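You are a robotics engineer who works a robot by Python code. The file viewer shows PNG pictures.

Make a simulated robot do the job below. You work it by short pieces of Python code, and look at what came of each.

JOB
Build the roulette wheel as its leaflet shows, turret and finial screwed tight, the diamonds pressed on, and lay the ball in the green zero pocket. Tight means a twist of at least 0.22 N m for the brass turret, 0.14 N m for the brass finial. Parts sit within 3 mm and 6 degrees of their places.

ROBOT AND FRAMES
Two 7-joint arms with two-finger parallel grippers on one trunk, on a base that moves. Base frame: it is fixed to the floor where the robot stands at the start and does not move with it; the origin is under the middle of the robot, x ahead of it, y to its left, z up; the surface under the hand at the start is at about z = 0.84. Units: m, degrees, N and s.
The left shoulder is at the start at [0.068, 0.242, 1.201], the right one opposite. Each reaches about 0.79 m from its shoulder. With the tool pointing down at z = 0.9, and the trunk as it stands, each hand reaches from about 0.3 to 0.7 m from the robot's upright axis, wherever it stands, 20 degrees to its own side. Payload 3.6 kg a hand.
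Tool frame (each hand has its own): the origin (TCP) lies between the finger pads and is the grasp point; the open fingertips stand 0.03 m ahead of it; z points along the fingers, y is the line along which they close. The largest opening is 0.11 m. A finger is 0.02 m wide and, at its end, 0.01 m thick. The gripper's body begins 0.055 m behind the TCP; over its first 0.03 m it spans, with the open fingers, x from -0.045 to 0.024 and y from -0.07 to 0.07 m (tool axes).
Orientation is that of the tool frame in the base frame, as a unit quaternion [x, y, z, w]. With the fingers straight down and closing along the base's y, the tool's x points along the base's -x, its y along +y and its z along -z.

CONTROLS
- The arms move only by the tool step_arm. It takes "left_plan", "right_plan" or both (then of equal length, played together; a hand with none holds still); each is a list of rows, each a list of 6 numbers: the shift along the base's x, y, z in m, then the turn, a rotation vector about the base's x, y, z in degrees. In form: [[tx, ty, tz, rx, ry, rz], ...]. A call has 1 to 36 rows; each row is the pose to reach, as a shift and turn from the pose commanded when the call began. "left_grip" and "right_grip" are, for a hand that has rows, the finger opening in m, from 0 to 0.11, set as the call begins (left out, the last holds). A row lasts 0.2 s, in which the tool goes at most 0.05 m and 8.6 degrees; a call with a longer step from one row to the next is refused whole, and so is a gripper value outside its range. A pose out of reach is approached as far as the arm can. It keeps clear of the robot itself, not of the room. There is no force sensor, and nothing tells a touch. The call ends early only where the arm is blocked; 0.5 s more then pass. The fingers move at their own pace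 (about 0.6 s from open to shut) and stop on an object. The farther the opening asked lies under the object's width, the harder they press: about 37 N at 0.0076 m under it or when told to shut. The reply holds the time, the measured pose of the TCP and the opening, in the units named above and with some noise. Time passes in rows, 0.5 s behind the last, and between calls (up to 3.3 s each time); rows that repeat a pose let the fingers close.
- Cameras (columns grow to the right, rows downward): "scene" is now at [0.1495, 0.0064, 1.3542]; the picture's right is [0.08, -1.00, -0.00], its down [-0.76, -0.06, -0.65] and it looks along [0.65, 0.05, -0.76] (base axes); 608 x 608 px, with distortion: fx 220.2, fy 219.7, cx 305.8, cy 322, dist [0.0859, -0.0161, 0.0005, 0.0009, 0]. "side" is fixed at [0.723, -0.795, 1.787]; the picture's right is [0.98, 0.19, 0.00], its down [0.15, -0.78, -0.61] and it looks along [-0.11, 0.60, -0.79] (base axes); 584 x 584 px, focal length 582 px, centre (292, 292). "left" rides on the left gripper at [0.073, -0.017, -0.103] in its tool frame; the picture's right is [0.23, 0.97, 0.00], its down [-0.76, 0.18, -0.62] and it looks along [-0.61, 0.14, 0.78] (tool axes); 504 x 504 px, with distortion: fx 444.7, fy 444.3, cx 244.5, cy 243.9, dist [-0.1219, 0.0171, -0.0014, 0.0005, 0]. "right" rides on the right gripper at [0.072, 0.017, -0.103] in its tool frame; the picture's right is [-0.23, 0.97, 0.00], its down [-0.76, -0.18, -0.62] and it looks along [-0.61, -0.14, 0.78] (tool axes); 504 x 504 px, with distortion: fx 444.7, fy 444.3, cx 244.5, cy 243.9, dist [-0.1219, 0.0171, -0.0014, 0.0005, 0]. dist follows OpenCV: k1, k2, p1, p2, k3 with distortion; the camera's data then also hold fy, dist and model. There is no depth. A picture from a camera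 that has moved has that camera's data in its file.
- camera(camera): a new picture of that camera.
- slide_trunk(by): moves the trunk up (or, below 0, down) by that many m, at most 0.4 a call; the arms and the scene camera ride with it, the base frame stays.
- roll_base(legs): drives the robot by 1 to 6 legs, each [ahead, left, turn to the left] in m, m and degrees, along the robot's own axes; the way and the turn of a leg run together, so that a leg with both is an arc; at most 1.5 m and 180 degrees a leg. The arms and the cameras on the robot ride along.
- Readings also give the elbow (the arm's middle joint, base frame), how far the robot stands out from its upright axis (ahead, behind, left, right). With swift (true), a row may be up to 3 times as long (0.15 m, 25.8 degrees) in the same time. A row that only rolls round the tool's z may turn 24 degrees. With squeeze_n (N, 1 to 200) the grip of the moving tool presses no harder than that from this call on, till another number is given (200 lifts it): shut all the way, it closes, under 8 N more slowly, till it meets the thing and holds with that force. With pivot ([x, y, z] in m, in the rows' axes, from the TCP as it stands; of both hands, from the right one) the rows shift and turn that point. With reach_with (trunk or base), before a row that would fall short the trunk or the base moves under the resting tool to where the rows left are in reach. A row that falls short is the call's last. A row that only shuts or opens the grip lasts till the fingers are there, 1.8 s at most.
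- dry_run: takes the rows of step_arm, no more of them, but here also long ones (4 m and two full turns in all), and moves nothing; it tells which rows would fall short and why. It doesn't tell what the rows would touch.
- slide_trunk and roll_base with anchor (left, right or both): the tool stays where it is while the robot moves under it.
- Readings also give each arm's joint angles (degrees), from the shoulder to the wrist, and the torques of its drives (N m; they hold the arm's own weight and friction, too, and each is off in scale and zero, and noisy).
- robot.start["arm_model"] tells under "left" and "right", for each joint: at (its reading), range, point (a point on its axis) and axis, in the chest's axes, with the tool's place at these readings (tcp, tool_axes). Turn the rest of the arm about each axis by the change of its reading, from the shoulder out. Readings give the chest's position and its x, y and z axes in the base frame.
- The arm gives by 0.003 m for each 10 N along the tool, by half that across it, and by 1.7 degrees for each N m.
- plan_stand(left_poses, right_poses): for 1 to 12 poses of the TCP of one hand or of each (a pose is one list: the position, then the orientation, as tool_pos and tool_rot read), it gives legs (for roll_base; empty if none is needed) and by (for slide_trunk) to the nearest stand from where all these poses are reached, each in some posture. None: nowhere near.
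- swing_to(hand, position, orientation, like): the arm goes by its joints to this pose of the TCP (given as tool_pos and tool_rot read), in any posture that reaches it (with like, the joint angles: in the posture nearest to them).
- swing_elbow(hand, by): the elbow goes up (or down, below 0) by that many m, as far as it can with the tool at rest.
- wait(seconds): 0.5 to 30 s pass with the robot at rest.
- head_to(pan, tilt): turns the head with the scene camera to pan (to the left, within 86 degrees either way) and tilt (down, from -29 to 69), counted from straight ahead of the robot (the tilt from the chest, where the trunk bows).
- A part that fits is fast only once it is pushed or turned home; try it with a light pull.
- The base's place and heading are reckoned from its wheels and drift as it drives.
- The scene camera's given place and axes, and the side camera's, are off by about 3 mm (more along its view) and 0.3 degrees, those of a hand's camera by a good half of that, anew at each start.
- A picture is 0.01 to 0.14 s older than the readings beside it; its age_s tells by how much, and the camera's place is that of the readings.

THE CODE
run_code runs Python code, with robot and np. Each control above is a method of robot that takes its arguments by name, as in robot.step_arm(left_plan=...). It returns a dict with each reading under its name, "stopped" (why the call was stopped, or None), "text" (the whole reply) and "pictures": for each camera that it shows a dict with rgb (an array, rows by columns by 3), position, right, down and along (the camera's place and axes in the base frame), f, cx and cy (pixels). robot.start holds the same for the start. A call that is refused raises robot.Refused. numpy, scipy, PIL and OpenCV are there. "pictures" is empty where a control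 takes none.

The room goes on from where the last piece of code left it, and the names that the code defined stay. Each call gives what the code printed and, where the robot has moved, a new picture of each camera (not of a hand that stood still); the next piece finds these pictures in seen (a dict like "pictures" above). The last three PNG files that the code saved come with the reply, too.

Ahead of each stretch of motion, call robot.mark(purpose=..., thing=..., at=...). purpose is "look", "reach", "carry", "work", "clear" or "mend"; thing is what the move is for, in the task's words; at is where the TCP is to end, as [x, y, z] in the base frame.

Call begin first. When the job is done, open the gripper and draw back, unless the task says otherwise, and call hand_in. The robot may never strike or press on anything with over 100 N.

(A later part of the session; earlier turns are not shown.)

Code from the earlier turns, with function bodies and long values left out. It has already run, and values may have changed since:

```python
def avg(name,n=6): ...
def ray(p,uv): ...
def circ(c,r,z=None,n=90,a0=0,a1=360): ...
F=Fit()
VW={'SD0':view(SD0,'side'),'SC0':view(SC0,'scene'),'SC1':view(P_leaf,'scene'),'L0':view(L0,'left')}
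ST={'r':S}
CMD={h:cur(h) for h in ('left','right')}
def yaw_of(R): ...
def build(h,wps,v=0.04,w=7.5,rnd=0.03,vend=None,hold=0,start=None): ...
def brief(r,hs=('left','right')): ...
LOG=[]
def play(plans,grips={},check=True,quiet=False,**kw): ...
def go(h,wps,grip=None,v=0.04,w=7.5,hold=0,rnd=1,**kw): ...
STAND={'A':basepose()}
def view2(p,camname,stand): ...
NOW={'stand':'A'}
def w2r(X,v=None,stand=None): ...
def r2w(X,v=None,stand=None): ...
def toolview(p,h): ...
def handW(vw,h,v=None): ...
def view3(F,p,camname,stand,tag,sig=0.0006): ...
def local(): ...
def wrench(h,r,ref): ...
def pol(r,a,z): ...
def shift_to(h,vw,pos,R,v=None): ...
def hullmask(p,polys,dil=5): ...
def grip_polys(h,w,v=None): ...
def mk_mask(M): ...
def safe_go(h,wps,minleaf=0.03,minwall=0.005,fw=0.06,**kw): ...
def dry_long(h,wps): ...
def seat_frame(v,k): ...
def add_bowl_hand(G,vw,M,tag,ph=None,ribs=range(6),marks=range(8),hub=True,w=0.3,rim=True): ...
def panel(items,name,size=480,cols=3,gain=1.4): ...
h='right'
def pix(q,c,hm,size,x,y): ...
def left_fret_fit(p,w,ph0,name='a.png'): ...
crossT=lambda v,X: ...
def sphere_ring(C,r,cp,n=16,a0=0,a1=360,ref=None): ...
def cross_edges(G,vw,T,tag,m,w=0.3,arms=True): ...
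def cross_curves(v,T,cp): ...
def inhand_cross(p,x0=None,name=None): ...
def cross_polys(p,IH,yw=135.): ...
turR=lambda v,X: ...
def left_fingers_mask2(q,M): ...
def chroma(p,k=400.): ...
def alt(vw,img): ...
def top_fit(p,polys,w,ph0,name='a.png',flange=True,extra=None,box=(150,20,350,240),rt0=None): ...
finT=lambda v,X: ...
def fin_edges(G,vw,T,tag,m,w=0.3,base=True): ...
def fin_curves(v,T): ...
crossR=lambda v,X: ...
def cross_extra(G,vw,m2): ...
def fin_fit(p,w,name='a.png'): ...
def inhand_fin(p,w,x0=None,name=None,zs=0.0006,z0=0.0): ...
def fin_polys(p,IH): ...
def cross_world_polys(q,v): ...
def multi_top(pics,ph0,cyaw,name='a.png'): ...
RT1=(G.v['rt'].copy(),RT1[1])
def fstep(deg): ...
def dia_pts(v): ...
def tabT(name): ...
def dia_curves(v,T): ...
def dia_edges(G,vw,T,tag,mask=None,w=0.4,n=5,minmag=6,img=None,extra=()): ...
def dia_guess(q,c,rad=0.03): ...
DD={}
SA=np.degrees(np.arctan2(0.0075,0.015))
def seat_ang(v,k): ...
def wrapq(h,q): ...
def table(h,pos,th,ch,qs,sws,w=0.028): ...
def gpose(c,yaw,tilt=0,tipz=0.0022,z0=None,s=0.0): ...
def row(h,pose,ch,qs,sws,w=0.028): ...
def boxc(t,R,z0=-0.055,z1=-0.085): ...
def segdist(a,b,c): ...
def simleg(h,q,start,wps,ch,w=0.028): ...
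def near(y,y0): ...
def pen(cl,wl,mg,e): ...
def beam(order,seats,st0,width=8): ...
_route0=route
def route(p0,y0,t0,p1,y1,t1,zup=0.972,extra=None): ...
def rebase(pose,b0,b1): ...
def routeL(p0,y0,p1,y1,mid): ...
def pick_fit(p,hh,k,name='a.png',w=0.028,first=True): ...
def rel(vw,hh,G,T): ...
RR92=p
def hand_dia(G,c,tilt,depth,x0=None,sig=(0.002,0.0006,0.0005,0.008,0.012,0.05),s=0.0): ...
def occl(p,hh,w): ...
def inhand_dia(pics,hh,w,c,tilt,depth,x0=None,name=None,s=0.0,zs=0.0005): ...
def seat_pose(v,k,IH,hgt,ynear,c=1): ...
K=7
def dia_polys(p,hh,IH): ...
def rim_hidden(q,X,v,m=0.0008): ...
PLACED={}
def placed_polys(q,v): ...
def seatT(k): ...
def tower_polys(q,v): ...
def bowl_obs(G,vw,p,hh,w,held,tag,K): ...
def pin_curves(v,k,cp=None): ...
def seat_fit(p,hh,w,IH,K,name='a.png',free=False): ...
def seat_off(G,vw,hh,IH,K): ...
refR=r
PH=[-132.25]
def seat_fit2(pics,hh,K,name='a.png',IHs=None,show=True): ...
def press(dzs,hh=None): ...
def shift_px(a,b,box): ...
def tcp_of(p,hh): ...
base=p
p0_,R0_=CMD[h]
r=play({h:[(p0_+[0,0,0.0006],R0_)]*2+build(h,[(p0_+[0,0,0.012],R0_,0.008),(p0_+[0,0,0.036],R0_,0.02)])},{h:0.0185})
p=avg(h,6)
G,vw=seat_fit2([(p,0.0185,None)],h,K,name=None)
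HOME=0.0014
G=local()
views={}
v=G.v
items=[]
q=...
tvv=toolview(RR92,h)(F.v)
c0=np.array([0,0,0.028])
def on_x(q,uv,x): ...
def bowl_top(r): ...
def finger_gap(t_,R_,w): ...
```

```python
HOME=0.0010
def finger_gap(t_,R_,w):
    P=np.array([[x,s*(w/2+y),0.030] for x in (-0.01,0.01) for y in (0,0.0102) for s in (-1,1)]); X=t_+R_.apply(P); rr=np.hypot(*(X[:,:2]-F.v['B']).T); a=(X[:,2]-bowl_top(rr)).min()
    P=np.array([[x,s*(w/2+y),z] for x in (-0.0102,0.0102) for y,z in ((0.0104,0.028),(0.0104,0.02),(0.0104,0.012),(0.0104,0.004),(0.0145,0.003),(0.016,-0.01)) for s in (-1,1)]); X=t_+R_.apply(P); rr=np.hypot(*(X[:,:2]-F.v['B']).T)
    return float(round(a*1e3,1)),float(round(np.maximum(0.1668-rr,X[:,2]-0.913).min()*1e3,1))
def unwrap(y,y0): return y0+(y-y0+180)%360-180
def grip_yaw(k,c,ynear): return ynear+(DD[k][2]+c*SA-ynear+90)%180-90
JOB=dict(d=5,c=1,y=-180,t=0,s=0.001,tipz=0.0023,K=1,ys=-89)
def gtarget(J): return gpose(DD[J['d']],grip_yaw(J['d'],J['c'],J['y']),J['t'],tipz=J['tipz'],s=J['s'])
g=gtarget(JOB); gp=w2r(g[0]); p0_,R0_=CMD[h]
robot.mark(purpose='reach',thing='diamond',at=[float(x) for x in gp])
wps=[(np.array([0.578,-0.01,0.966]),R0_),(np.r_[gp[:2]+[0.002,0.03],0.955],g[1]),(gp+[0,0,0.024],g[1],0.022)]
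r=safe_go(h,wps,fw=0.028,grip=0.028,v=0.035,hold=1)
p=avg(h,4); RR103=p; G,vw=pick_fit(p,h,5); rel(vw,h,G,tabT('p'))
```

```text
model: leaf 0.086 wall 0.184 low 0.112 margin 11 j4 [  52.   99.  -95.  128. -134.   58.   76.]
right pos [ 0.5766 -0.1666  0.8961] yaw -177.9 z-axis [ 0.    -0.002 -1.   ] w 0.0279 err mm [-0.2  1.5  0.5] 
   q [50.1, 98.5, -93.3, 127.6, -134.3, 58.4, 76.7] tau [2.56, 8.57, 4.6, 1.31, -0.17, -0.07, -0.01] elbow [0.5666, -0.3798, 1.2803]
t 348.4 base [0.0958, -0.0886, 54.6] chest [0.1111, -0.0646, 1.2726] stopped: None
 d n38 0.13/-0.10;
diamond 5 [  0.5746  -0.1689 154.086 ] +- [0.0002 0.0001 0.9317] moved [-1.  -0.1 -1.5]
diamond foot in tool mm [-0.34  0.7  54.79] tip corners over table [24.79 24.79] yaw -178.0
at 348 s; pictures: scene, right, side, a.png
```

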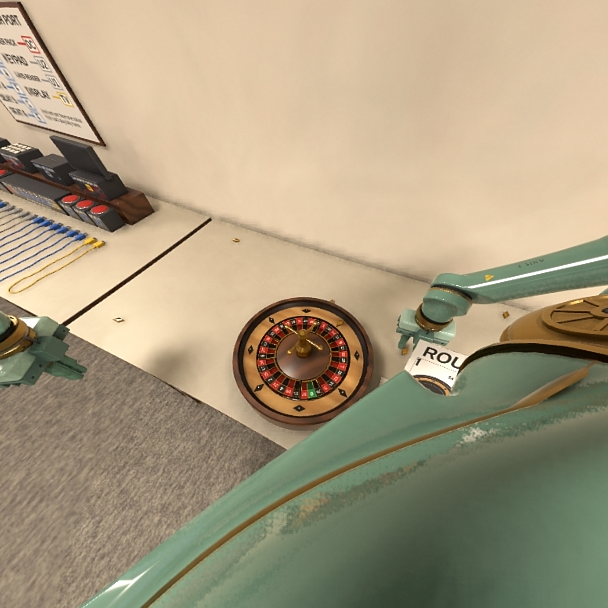

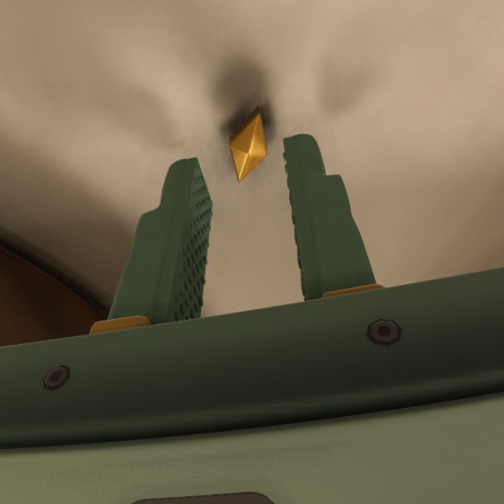

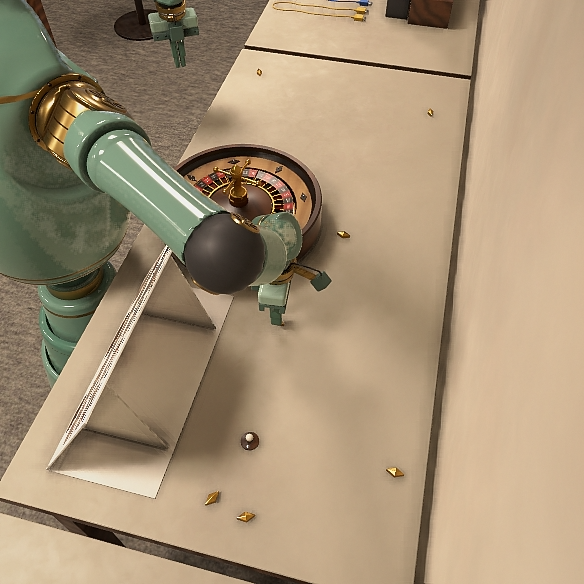

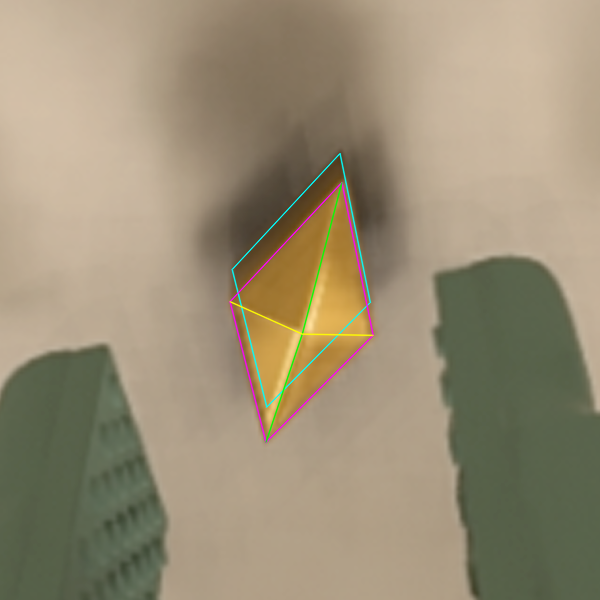

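```python
for i in range(4):
    c_=robot.camera(camera='right'); pp=c_['pictures']['right']; print(np.round(pp['position'],4),np.round(pp['along'],4),pp.get('age_s'),c_['taken'], tcp_of(dict(pp,**{k:RR103[k] for k in RR103 if k not in pp and k[0]!='_'}),h))
print(RR103['position'],tcp_of(RR103,h),r2w(ST['r']['right_tool_pos']),r2w(CMD[h][0]))
p2=avg(h,4); print(shift_px(RR103,p2,(225,100,275,190)))
```

```text
[ 0.65   -0.1817  0.9976] [-0.6113  0.1176 -0.7826] 0.028  [ 0.5749 -0.1681  0.8941]
[ 0.65   -0.1817  0.9976] [-0.6113  0.1176 -0.7826] 0.028  [ 0.5749 -0.1681  0.8941]
[ 0.65   -0.1817  0.9976] [-0.6113  0.1176 -0.7826] 0.028  [ 0.5749 -0.1681  0.8941]
[ 0.65   -0.1817  0.9976] [-0.6113  0.1176 -0.7826] 0.028  [ 0.5749 -0.1681  0.8941]
[ 0.65   -0.1817  0.9976] [ 0.5749 -0.1681  0.8941] [ 0.5745 -0.1673  0.8961] [ 0.5746 -0.1688  0.8956]
[0.   0.01]
at 348 s; pictures: none, as the robot has not moved
```

```python
A=np.array([l['left_tool_pos'] for l in LOG[-17:]]); print(((A-A.mean(0))*1e3).round(1).T, A.std(0)*1e3)
print(F.v['c_right'],F.v['e_right'],F.v['c_left'],F.v['e_left'])
for nm in ['RR89','RR90','RR91','RR92','RR93','RR94','RR95','RR96','RR97','RR98','RR99','RR100','RR101','RR102','RR103']:
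    pp=globals()[nm]; t_=w2r(tcp_of(pp,h)); i=np.argmin([np.linalg.norm(np.array(l['right_tool_pos'])-t_) for l in LOG[-20:]]); print(nm,t_.round(4),pp.get('age_s'))
print([l['right_tool_pos'] for l in LOG[-19:]])
```

```text
[[-0.8 -0.6 -0.6 -0.6 -0.5 -0.8 -0.3 -0.6  0.8  0.5  0.5  0.6  0.7  0.3  0.4  0.6  0.5]
 [ 0.1  0.1  0.2  0.2  0.2  0.  -1.3 -1.3  0.1  0.   0.3  0.3  0.3  0.2 -0.2  0.1  0. ]
 [-0.4 -0.4 -0.4 -0.5 -0.5 -0.3  0.3  0.2  0.3  0.7  0.2  0.1  0.1  0.2  0.2  0.3  0.4]] [0.5896 0.4766 0.3561]
[-0.0013 -0.0026  0.0002 -0.0003 -0.0008 -0.0004] [-0.     -0.     -0.0002 -0.0001 -0.0001  0.    ] [ 0.0012  0.0031 -0.0014  0.0006  0.0004  0.0005] [-0.0001  0.0001  0.0001  0.0003  0.0001  0.0001]
RR89 [ 0.6382 -0.1553  0.8958] 0.026
RR90 [ 0.6362 -0.1563  0.8722] 0.024
RR91 [ 0.638  -0.1547  0.872 ] 0.022
RR92 [ 0.6364 -0.1549  0.9075] 0.037
RR93 [0.5683 0.0307 0.9517] 0.033
RR94 [0.5668 0.0297 0.9274] 0.047
RR95 [0.5666 0.0301 0.9234] 0.045
RR96 [0.5661 0.0296 0.9246] 0.045
RR97 [0.566  0.0296 0.9246] 0.044
RR98 [0.5669 0.0292 0.9228] 0.043
RR99 [0.5665 0.0302 0.9222] 0.041
RR100 [0.5665 0.0297 0.9249] 0.024
RR101 [0.5661 0.0296 0.923 ] 0.035
RR102 [0.5673 0.0309 0.9565] 0.032
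RR103 [ 0.577  -0.1674  0.8941] 0.028
[[0.6359, -0.1545, 0.8951], [0.6372, -0.1574, 0.8721], [0.6363, -0.1558, 0.8718], [0.6353, -0.1555, 0.9062], [0.5689, 0.0293, 0.9529], [0.5665, 0.029, 0.9266], [0.566, 0.0288, 0.9238], [0.5663, 0.0287, 0.9239], [0.5663, 0.0287, 0.9238], [0.565, 0.03, 0.9224], [0.5651, 0.0301, 0.9223], [0.5656, 0.0287, 0.9274], [0.566, 0.0287, 0.9246], [0.5652, 0.0288, 0.9237], [0.5652, 0.0288, 0.9235], [0.5661, 0.0279, 0.9224], [0.566, 0.0281, 0.9223], [0.565, 0.0298, 0.9579], [0.5766, -0.1666, 0.8961]]
at 348 s; pictures: none, as the robot has not moved
```

```python
def snap(hh,n=4):
    """hand picture whose height is the mean of picture pose, reading and command"""
    p=avg(hh,n); z=tcp_of(p,hh)[2]; zr=ST['r'][hh+'_tool_pos'][2]; zc=CMD[hh][0][2]; p['position']=p['position']+[0,0,(z+zr+zc)/3-z]; p['zs']=(round(z,4),zr,round(zc,4)); return p
def descend(hh,J,G,vw):
    g=gtarget(J); tg=shift_to(hh,vw,*g,G.v); tg[0][2]=g[0][2]
    r=go(hh,[(tg[0]+[0,0,0.008],tg[1],0.014),(tg[0],tg[1],0.006)],grip=0.021,quiet=True)
    p=snap(hh); G,vw=pick_fit(p,hh,J['d'],w=0.021,first=False,name=None); ft,R_=rel(vw,hh,G,tabT('p')); print('z',p['zs']); return G,vw,p
def close_lift(hh,J,G,vw,up=0.036):
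    g=gtarget(J); tg=shift_to(hh,vw,*g,G.v); d=tg[0]-CMD[hh][0]; d[2]*=0.6; print('fix mm',(d*1e3).round(1)); assert np.abs(d).max()<0.003
    r=play({hh:[(CMD[hh][0]+d,tg[1])]*3},{hh:0.0},squeeze_n=200,quiet=True); w=r[hh+'_gripper_width']; pa=snap(hh)
    t_,R_=handW(view2(pa,hh,NOW['stand']),hh,F.v); J['depth']=float((t_+R_.apply([0,0,0.03]))[2]-F.v['tab'][0]); print('width',w,'z',pa['zs'],'depth %.2f'%(J['depth']*1e3)); assert 0.0115<w<0.0138
    robot.mark(purpose='carry',thing='diamond',at=[float(x) for x in w2r(seat_frame(F.v,J['K'])[0])+[0,0,0.033]])
    p0_,R0_=CMD[hh]; r=play({hh:[(p0_+[0,0,dz],R0_) for dz in (0.003,0.010,0.022,up)]},quiet=True); w=r[hh+'_gripper_width']; pb=avg(hh,6); print('width',w); J['w']=w; J['pics']=[pa,pb]
    assert w>0.011
    J['IH'],J['ih']=inhand_dia([pa,pb],hh,w,J['c'],J['t'],J['depth'],name='a.png',s=J['s']); return r
p=snap(h); G,vw=pick_fit(p,h,5,name=None)
G,vw,RR104=descend(h,JOB,G,vw)
r=close_lift(h,JOB,G,vw); brief(r,[h])
```

```text
d n40 0.22/-0.20;
diamond 5 [  0.574   -0.1688 154.3799] +- [0.0002 0.0001 0.8416] moved [-0.6  0.1  0.3]
 d n40 0.14/+0.04;
diamond 5 [  0.5745  -0.1666 154.0268] +- [0.0001 0.0001 0.6951] moved [ 0.5  2.2 -0.4]
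diamond foot in tool mm [ 1.64 -0.44 32.52] tip corners over table [2.49 2.56] yaw -179.0
z (np.float64(0.8719), 0.8721, np.float64(0.8716))
fix mm [ 0.5  0.7 -0.1]
width 0.0124 z (np.float64(0.8726), 0.8722, np.float64(0.8715)) depth 2.77
width 0.0124
in hand mm [ 0.47 -0.22 -0.02] deg [ 0.05 -0.03 -1.87] sd [0.29 0.12 0.45] [0.45 0.68 0.57]
 ih0 n32 0.11/+0.03; ih1 n32 0.15/-0.13;
right pos [ 0.5756 -0.1659  0.9076] yaw -179.2 z-axis [ 0.    -0.004 -1.   ] w 0.0124 err mm [0.2 2.3 0.1] 
   q [50.0, 100.2, -91.4, 129.6, -133.3, 60.1, 77.0] tau [2.74, 8.61, 4.63, 1.41, -0.04, -0.22, -0.05] elbow [0.5636, -0.3857, 1.2876]
t 351.6 base [0.0958, -0.0886, 54.6] chest [0.1112, -0.0645, 1.2726] stopped: None
at 352 s; pictures: scene, right, side, a.png
```

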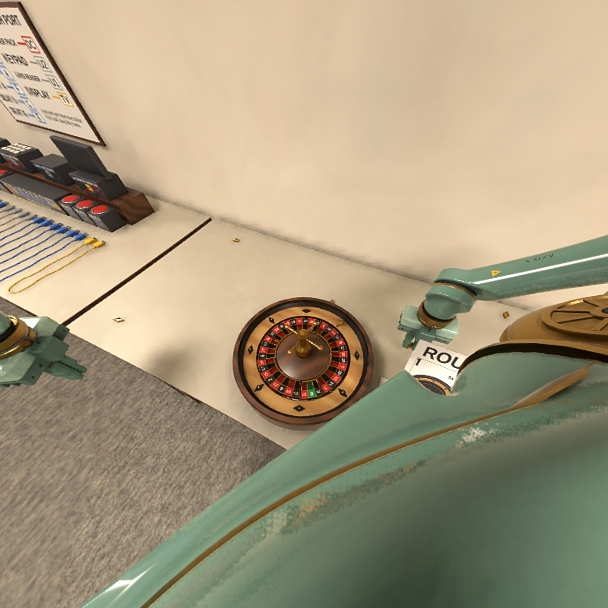

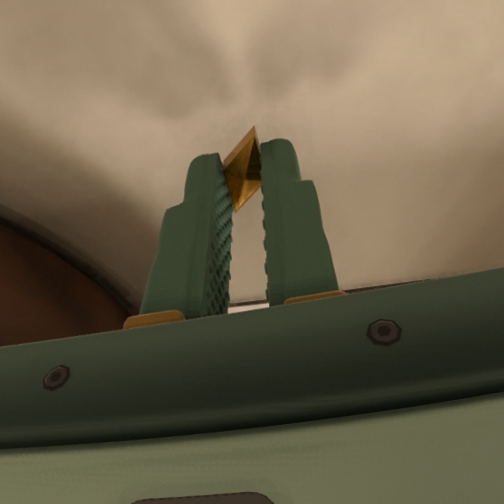

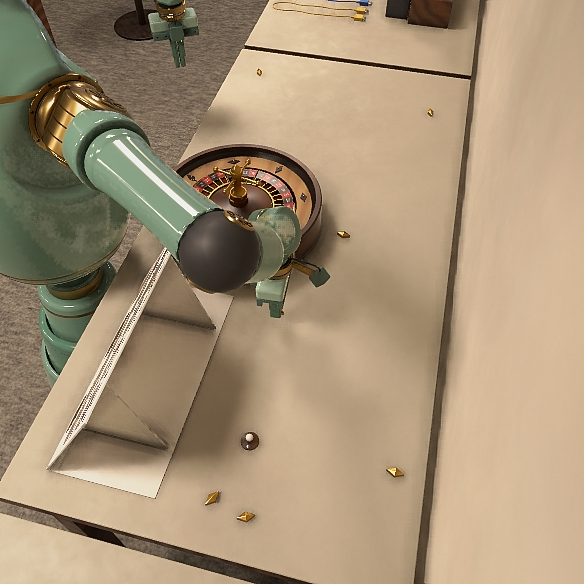

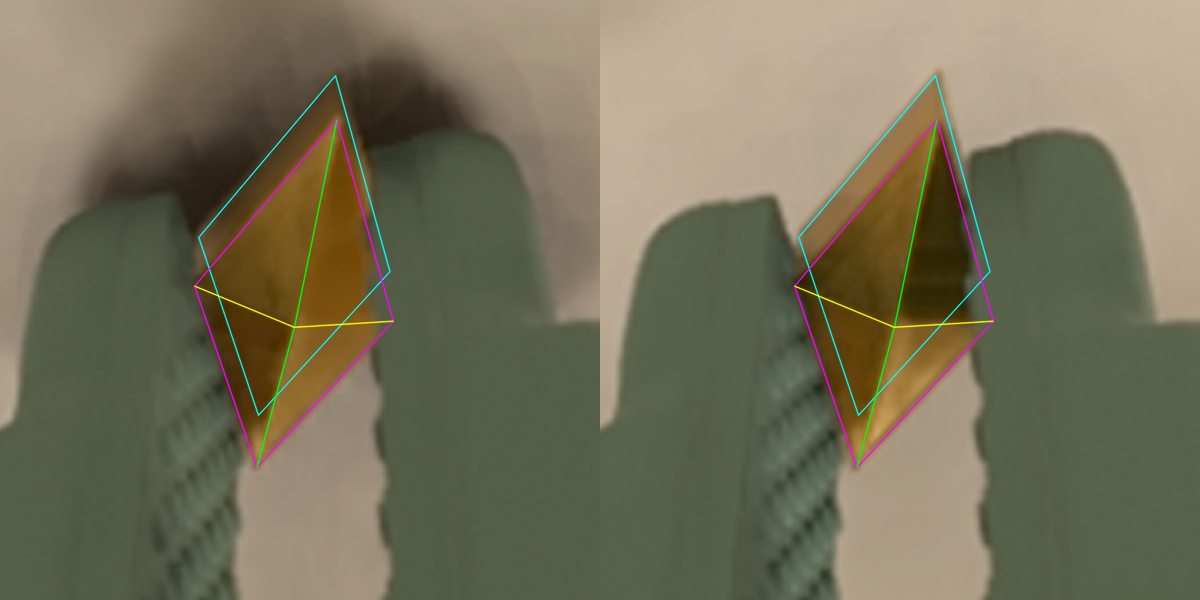

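```python
def wheel_gap(hh,poses,w=0.014):
    """least gap of fingers, body and camera to the turret with its cross, and of the fingertips over the rim"""
    sg=-1 if hh=='left' else 1
    P=[[x,s*(w/2+0.011),z] for x in (-0.011,0.011) for s in (-1,1) for z in (0.034,0.0,-0.03)]+[[x,y,-0.055] for x in (-0.024,0,0.024) for y in (-0.06,-0.03,0,0.03,0.06)]+[[-0.045,y,-0.055] for y in (-0.017,0.017)]
    P+=[[0.073+a,sg*0.017+b,-0.088] for a in (-0.02,0.025) for b in (-0.022,0.022)]; P=np.array(P); g1=g2=1
    for t_,R_ in poses:
        X=r2w(t_)+R_.apply(P); rr=np.hypot(*(X[:,:2]-F.v['B']).T)
        g1=min(g1,np.hypot(np.maximum(rr-0.057,0),np.maximum(X[:,2]-0.976,0)).min(),np.hypot(np.maximum(rr-0.013,0),np.maximum(X[:,2]-0.999,0)).min())
        g2=min(g2,np.hypot(np.maximum(np.maximum(0.1668-rr,rr-0.181),0),np.maximum(X[:,2]-0.913,0)).min())
    return 'gap to turret %.3f, to rim %.3f'%(g1,g2)
def carry_wps(hh,J,extra=None,hgt=0.031,zup=0.972):
    tp,tR=seat_pose(F.v,J['K'],J['IH'],hgt,J['ys']); tp=w2r(tp); p0_,R0_=CMD[hh]; y0=unwrap(yaw_of(R0_),J['y']); y1=unwrap(yaw_of(tR),J['ys'])
    wps=(route if hh=='right' else _route0)(p0_,y0,J['t'],tp,y1,J['t'],zup=zup,extra=extra); wps[-1]=(tp,tR,0.02); wps[-2]=(wps[-2][0]+0.1*np.r_[(wps[-3][0]-wps[-2][0])[:2],0],)+wps[-2][1:]; return wps
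wps=carry_wps(h,JOB); print([w_[0].round(3) for w_ in wps]); print(wheel_gap(h,build(h,wps,v=0.01))); print(dry_long(h,wps))
r=safe_go(h,wps,fw=0.014,v=0.035,hold=1)
p=snap(h,6); RR105=p; print(r['right_gripper_width']); K=1; IH=JOB['IH']; W=JOB['w']
G,vw=seat_fit2([(p,W,IH)],h,K); f=seat_off(G,vw,h,IH,K)
```

```text
[array([ 0.575, -0.15 ,  0.955]), array([0.573, 0.127, 0.975]), array([0.508, 0.208, 0.972]), array([0.5  , 0.217, 0.954])]
gap to turret 0.049, to rim 0.011
5 rows: every row is in reach
model: leaf 0.066 wall 0.187 low 0.132 margin 10 j4 [  76.   33.  -86.   91. -138.  101.   -7.]
right pos [0.5006 0.2203 0.9541] yaw -91.3 z-axis [ 0.003 -0.    -1.   ] w 0.0124 err mm [ 0.2  3.1 -0.1] 
   q [77.0, 32.4, -88.4, 90.8, -135.6, 99.0, -5.0] tau [14.41, 1.34, 7.46, 1.18, -0.05, -0.2, -0.04] elbow [0.5903, -0.0525, 1.1904]
t 355.4 base [0.0958, -0.0886, 54.6] chest [0.1109, -0.0646, 1.275] stopped: None
0.0124
 0in n34 0.37/+0.36; 0out n38 0.09/+0.04; 0mk n30 0.32/+0.32; 0K n19 0.09/+0.09; w0_8 n22 0.58/-0.23; w0_4 n25 0.18/+0.10; w0_9 n6 0.17/-0.08;
n [-0.05  0.21 -0.74  0.92  0.77  0.72] sd [1.43 1.26 1.08 0.27 0.32 0.32] rimi [0.1655] phx [-131.5462] rt [-0.0008  0.      0.0004  0.004   0.0025]
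foot from seat mm [ 0.8   2.62 30.45] (toward camera 2.64, across 0.73) yaw -0.37 lean [-0.18 -0.15]
at 355 s; pictures: scene, right, side, a.png
```

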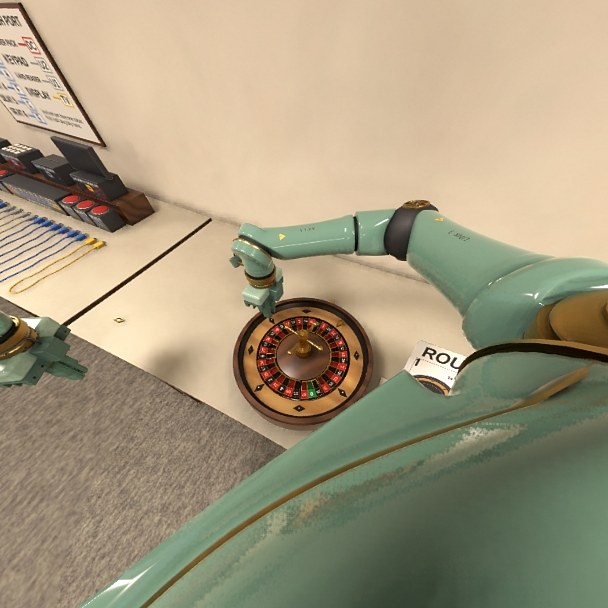

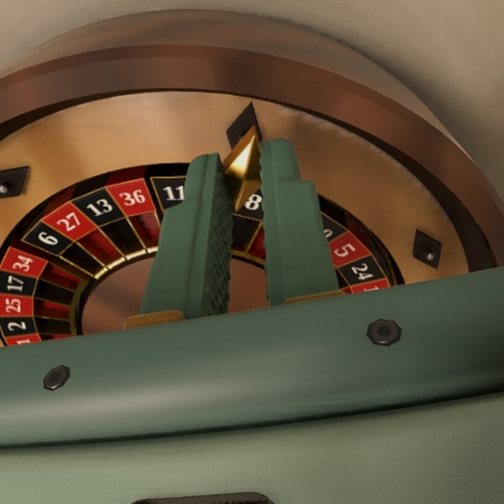

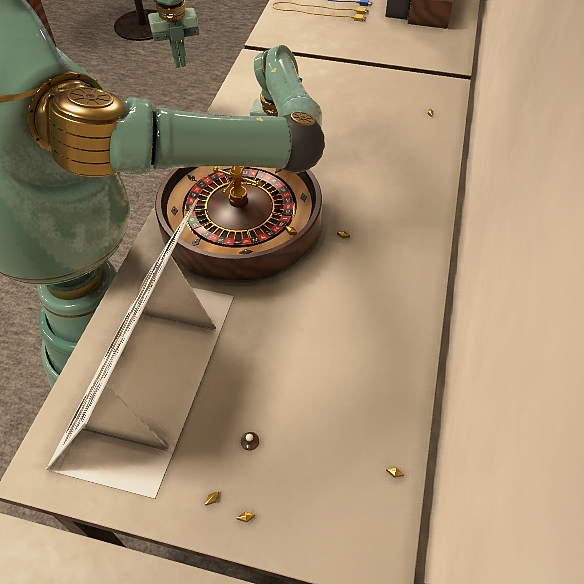

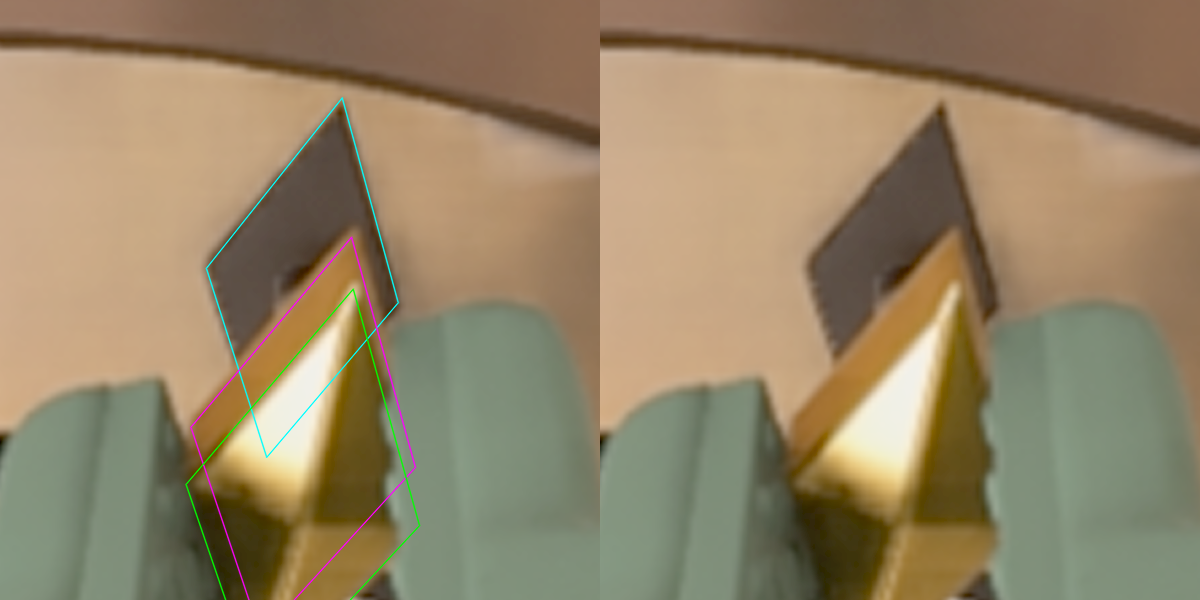

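```python
def inhand_dia(pics,hh,w,c,tilt,depth,x0=None,name=None,s=0.0,zs=0.0004):
    G=local(); T,pose=hand_dia(G,c,tilt,depth,x0,s=s,sig=(0.002,0.00015,zs,0.006,0.01,0.02))
    for rng in ((5,2.5),(1.5,1.2)):
        G.obs=[]
        for i,pp in enumerate(pics): tv=toolview(pp,hh); dia_edges(G,tv,T,'ih%d'%i,mk_mask(occl(pp,hh,w)),w=0.3)
        G.solve(rng,show=False)
    print('in hand mm',(G.v['ih'][:3]*1e3).round(2),'deg',np.degrees(G.v['ih'][3:]).round(2),'sd',(G.sd['ih'][:3]*1e3).round(2),np.degrees(G.sd['ih'][3:]).round(2)); G.report()
    if name: panel([(toolview(pp,hh)(G.v),dia_curves(G.v,T),np.array([0,0,0.028]),0.022) for pp in pics],name,size=600)
    return pose(G.v),G.v['ih'].copy()
JOB['IH'],JOB['ih']=inhand_dia(JOB['pics'],h,W,1,0,JOB['depth'],s=JOB['s']); IH=JOB['IH']
def lower(hh,J,G,vw,p1,hgt=0.0082):
    tg=shift_to(hh,vw,*seat_pose(G.v,J['K'],J['IH'],hgt,J['ys']),G.v); print('move mm',((tg[0]-CMD[hh][0])*1e3).round(1),'gap',finger_gap(*seat_pose(G.v,J['K'],J['IH'],HOME,J['ys']),0.0175))
    r=go(hh,[(tg[0]+[0,0,0.007],tg[1],0.012),(tg[0],tg[1],0.005)],hold=1,quiet=True); J['ref']=r
    p=snap(hh,6); G,vw=seat_fit2([(p1,J['w'],J['IH']),(p,J['w'],J['IH'])],hh,J['K']); f=seat_off(G,vw,hh,J['IH'],J['K']); print('z',p['zs'],'width',r[hh+'_gripper_width']); return G,vw,f,p
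G,vw,f,RR106=lower(h,JOB,G,vw,RR105)
```

```text
in hand mm [ 0.64 -0.08 -0.15] deg [ 0.05 -0.03 -1.  ] sd [0.24 0.11 0.36] [0.34 0.57 0.67]
 ih0 n33 0.21/-0.13; ih1 n32 0.33/-0.32;
move mm [ -0.8  -2.7 -22.4] gap (3.2, 8.1)
 0in n34 0.37/+0.36; 0out n38 0.09/+0.04; 0mk n30 0.30/+0.30; 0K n19 0.09/+0.09; w0_8 n21 0.43/-0.13; w0_4 n25 0.15/+0.09; w0_9 n6 0.11/-0.00; 1in n24 0.28/+0.28; 1out n32 0.15/-0.02; 1mk n11 0.05/+0.01; 1K n12 0.13/-0.10; w1_8 n6 0.36/-0.36; w1_4 n26 0.17/+0.05; w1_9 n4 0.07/+0.05;
n [-0.03  0.19  0.15  1.38 -0.17  0.35] sd [1.45 1.33 1.11 0.25 0.3  0.4 ] rimi [0.1655] phx [-131.5179] rt [-0.0008  0.      0.0004  0.0039  0.0026]
foot from seat mm [-0.39 -0.41  8.61] (toward camera -0.41, across -0.39) yaw 0.12 lean [0.15 0.15]
z (np.float64(0.9317), 0.9326, np.float64(0.9318)) width 0.0124
at 357 s; pictures: scene, right, side, a.png
```

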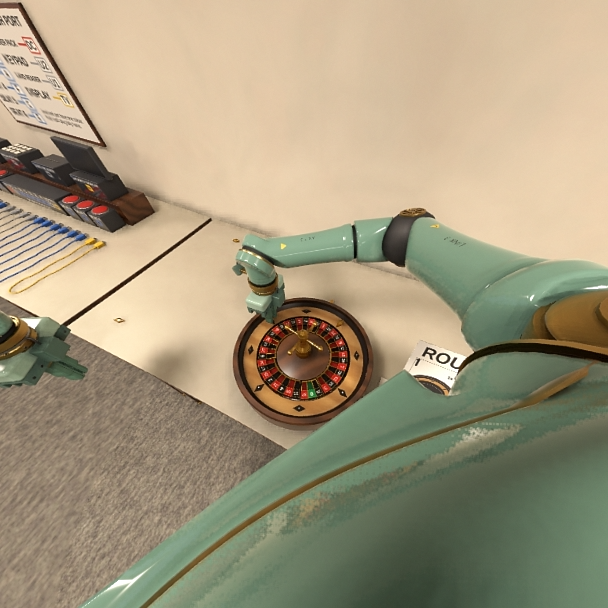

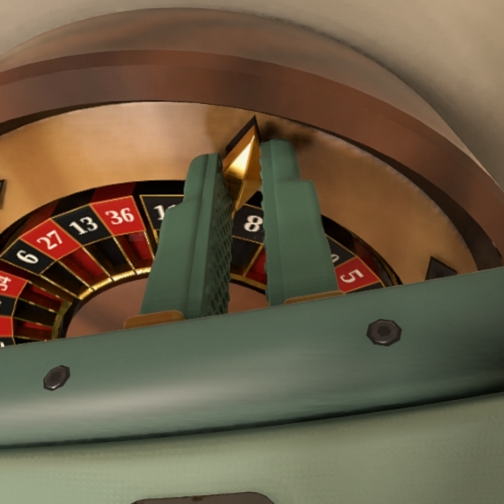

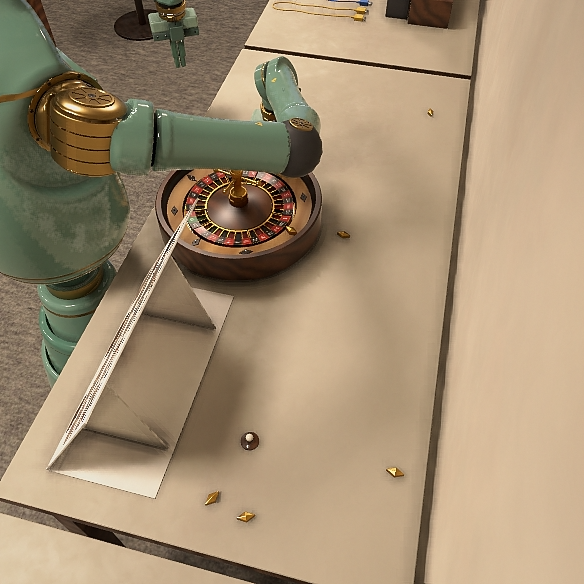

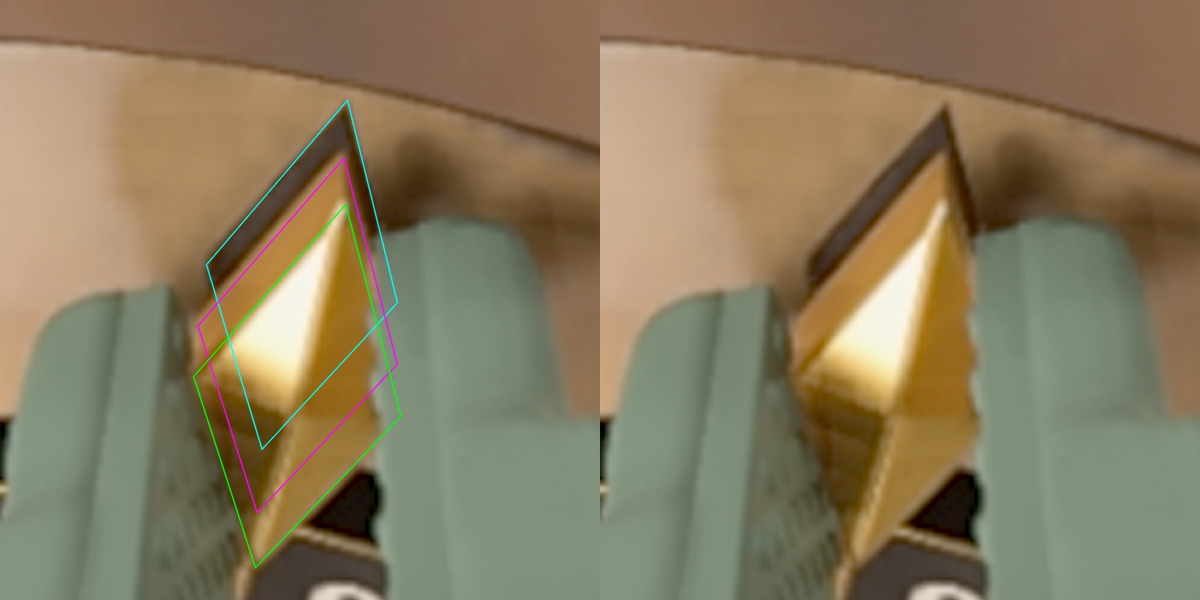

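```python
def seat_on(hh,J,f,p1):
    p0_,R0_=CMD[hh]; d=np.r_[-f[:2],0]; D=f[2]-HOME+0.0008
    robot.mark(purpose='work',thing='diamond',at=[float(x) for x in p0_+d-[0,0,D]])
    r=play({hh:[(p0_+d+[0,0,-D*k],R0_) for k in (0.1,0.4,0.7,1.0)]},quiet=True); print('F',wrench(hh,r,J['ref']))
    p=avg(hh,6); G,vw=seat_fit2([(p1,J['w'],J['IH']),(p,J['w'],J['IH'])],hh,J['K'],show=False); f=seat_off(G,vw,hh,J['IH'],J['K']); J['on']=p; return f
def press_home(hh,J,f,p1,box=None):
    r=press((0.0025,0.0048),hh); print('F',wrench(hh,r,J['ref']),r[hh+'_tool_pos'],CMD[hh][0])
    p=avg(hh,6); G,vw=seat_fit2([(p1,J['w'],J['IH']),(p,J['w'],J['IH'])],hh,J['K'],show=False); f=seat_off(G,vw,hh,J['IH'],J['K']); J['home']=p; J['Fz']=wrench(hh,r,J['ref'])[2]; return f
f=seat_on(h,JOB,f,RR105)
assert f[2]<0.0032
f=press_home(h,JOB,f,RR105)
```

```text
F [-2.8  1.7  1.2]
foot from seat mm [ 0.2  -0.1   1.44] (toward camera -0.09, across 0.20) yaw 0.23 lean [0.21 0.  ]
F [-3.8 -0.  12.7] [0.4992, 0.2169, 0.9236] [0.4999 0.2149 0.9186]
foot from seat mm [-0.09 -0.16  1.06] (toward camera -0.16, across -0.09) yaw 0.15 lean [ 0.39 -0.2 ]
at 358 s; pictures: scene, right, side, a.png
```

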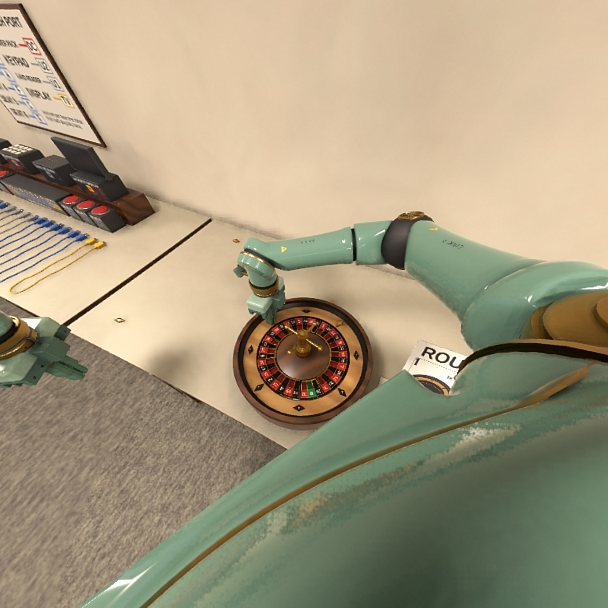

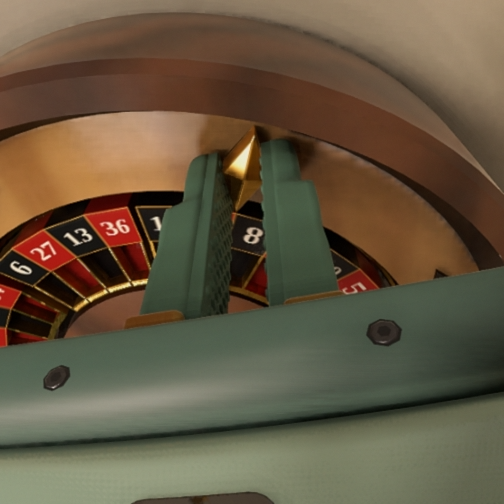

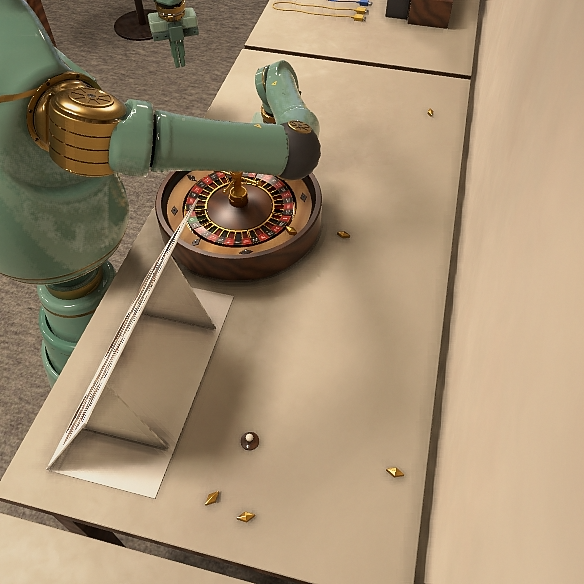

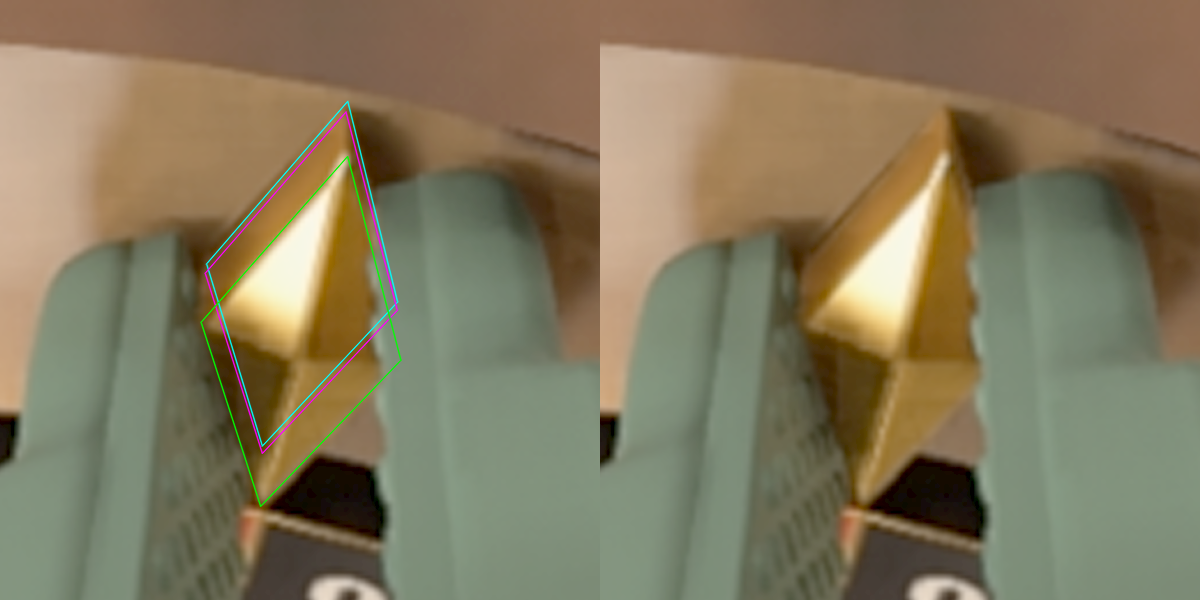

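```python
r=press((-0.003,-0.0055,-0.0064,-0.0064)); print('F',wrench(h,r,JOB['ref']),r['right_tool_pos'],CMD[h][0])
p=avg(h,6); RR107=p; bx=(20,205,135,275)
print('numbers on->home',shift_px(JOB['on'],JOB['home'],bx),'home->pull',shift_px(JOB['home'],p,bx),'diamond',shift_px(JOB['home'],p,(232,150,258,195)))
G,vw=seat_fit2([(RR105,W,IH),(p,W,IH)],h,K,show=False); f=seat_off(G,vw,h,IH,K)
```

```text
F [-3.9 -0.1  0.4] [0.4992, 0.2171, 0.9237] [0.4999 0.2149 0.925 ]
numbers on->home [0.53 0.16] home->pull [ 0.06 -0.39] diamond [ 0.06 -0.05]
foot from seat mm [-0.03 -0.2   1.11] (toward camera -0.20, across -0.03) yaw 0.16 lean [0.4  0.08]
at 359 s; pictures: scene, side, a.png
```

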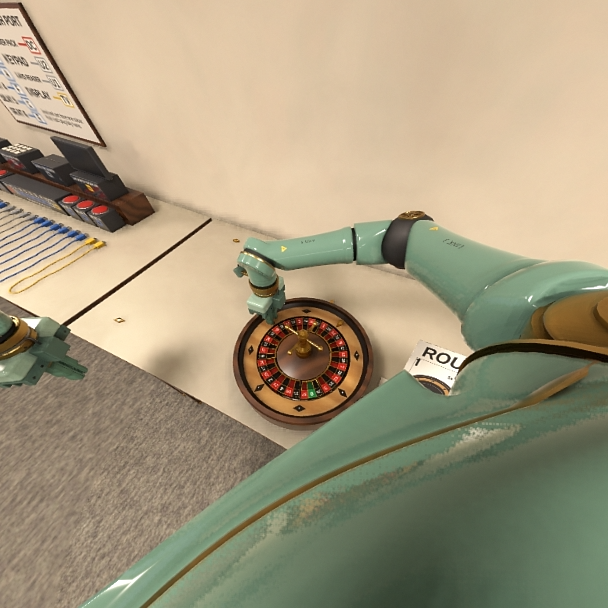

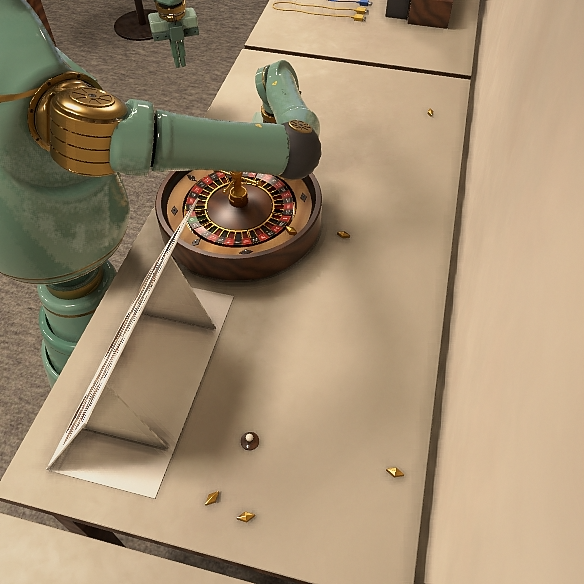

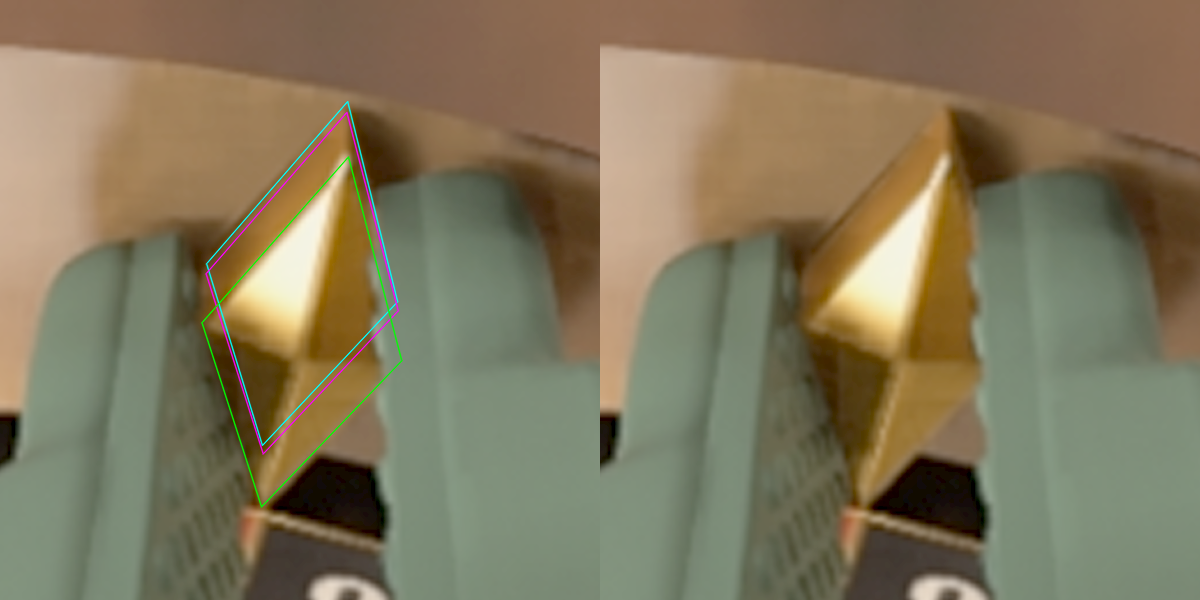

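```python
p0_,R0_=CMD[h]
r=play({h:[(p0_+[0,0,-0.001],R0_)]*3+[(p0_+[0,0,0.0003],R0_),(p0_+[0,0,0.0012],R0_)]},{h:0.0},squeeze_n=3,quiet=True); print('F',wrench(h,r,JOB['ref']),r['right_tool_pos'],CMD[h][0],r['right_gripper_width'])
p=avg(h,6); RR108=p
print('numbers',shift_px(JOB['home'],p,bx),'diamond',shift_px(JOB['home'],p,(232,150,258,195)))
panel([(toolview(x,h)(F.v),[],np.array([0,0,0.028]),0.021) for x in (JOB['home'],RR107,RR108)],'a.png',size=520,cols=3,gain=1.6)
```

```text
F [-2.2  2.5 -3.6] [0.4993, 0.217, 0.9237] [0.4999 0.2149 0.9262] 0.0134
numbers [-0.42 -1.04] diamond [-0.05  0.36]
at 360 s; pictures: scene, side, a.png
```

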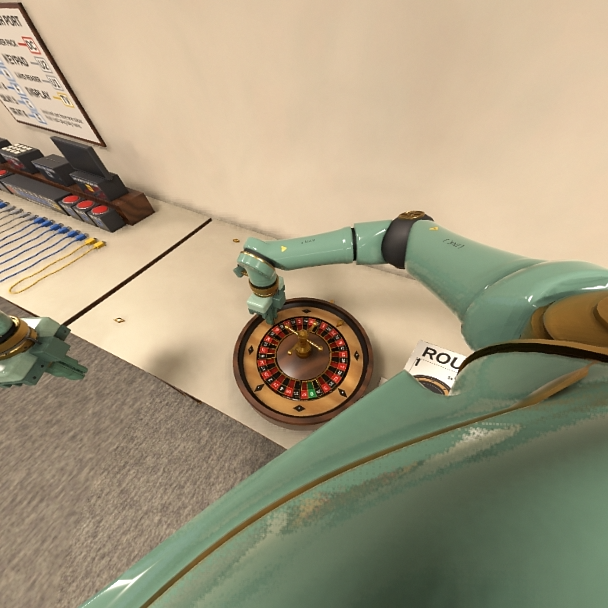

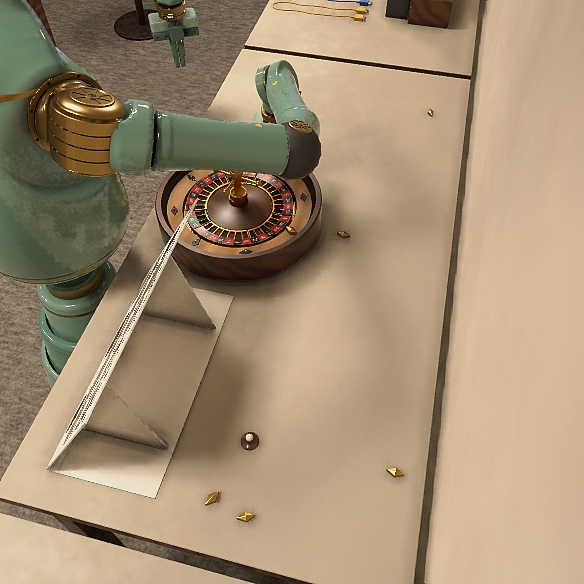

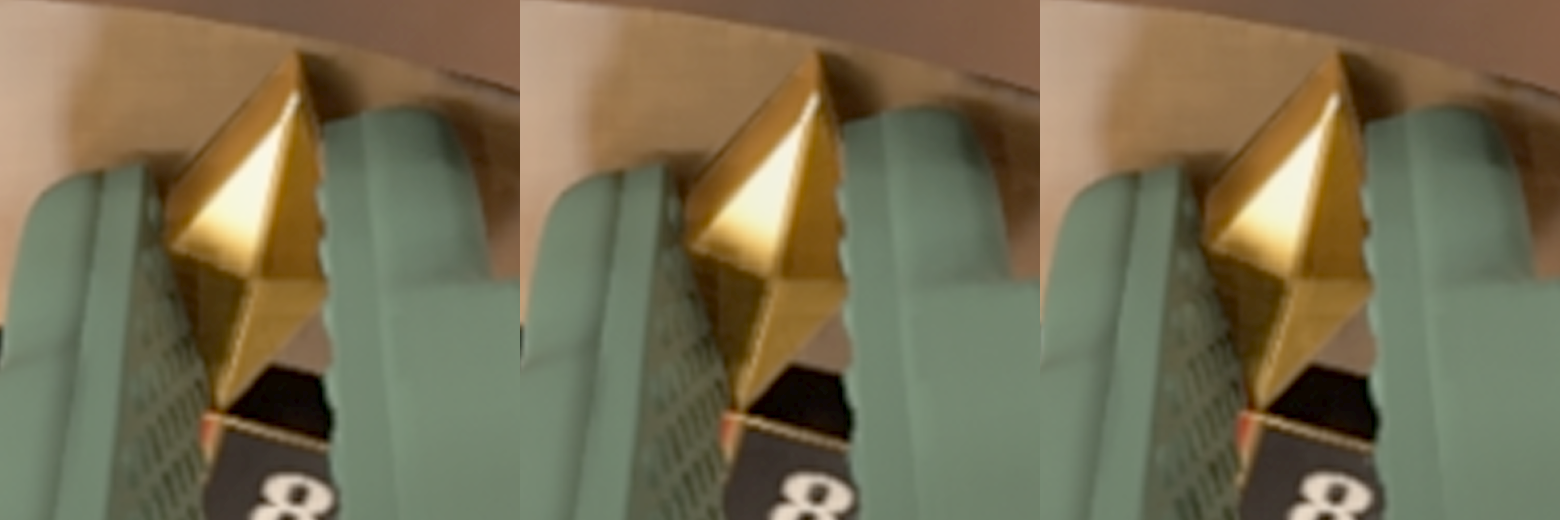

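```python
p=avg(h,3); print('now',shift_px(RR108,p,bx),shift_px(RR108,p,(238,212,268,250)))
robot.mark(purpose='clear',thing='diamond',at=[float(x) for x in CMD[h][0]+[0,0,0.04]])
r=play({h:[CMD[h]]},{h:0.0178},squeeze_n=200,quiet=True); print('F',wrench(h,r,JOB['ref']),r['right_tool_pos'],CMD[h][0],r['right_gripper_width'])
p=avg(h,6); RR109=p
print('numbers',shift_px(RR108,p,bx),'eight',shift_px(RR108,p,(242,215,266,250)),'diamond',shift_px(RR108,p,(236,150,256,195)))
panel([(toolview(x,h)(F.v),[],np.array([0,0,0.028]),0.021) for x in (RR108,RR109)],'a.png',size=600,cols=3,gain=1.6)
```

```text
now [0. 0.] [-0. -0.]
F [ 0.3 -0.2 -0. ] [0.5004, 0.216, 0.926] [0.4999 0.2149 0.9262] 0.0172
numbers [-1.5  -3.35] eight [-2.37 -4.2 ] diamond [-3.13 -2.88]
at 361 s; pictures: scene, right, side, a.png
```

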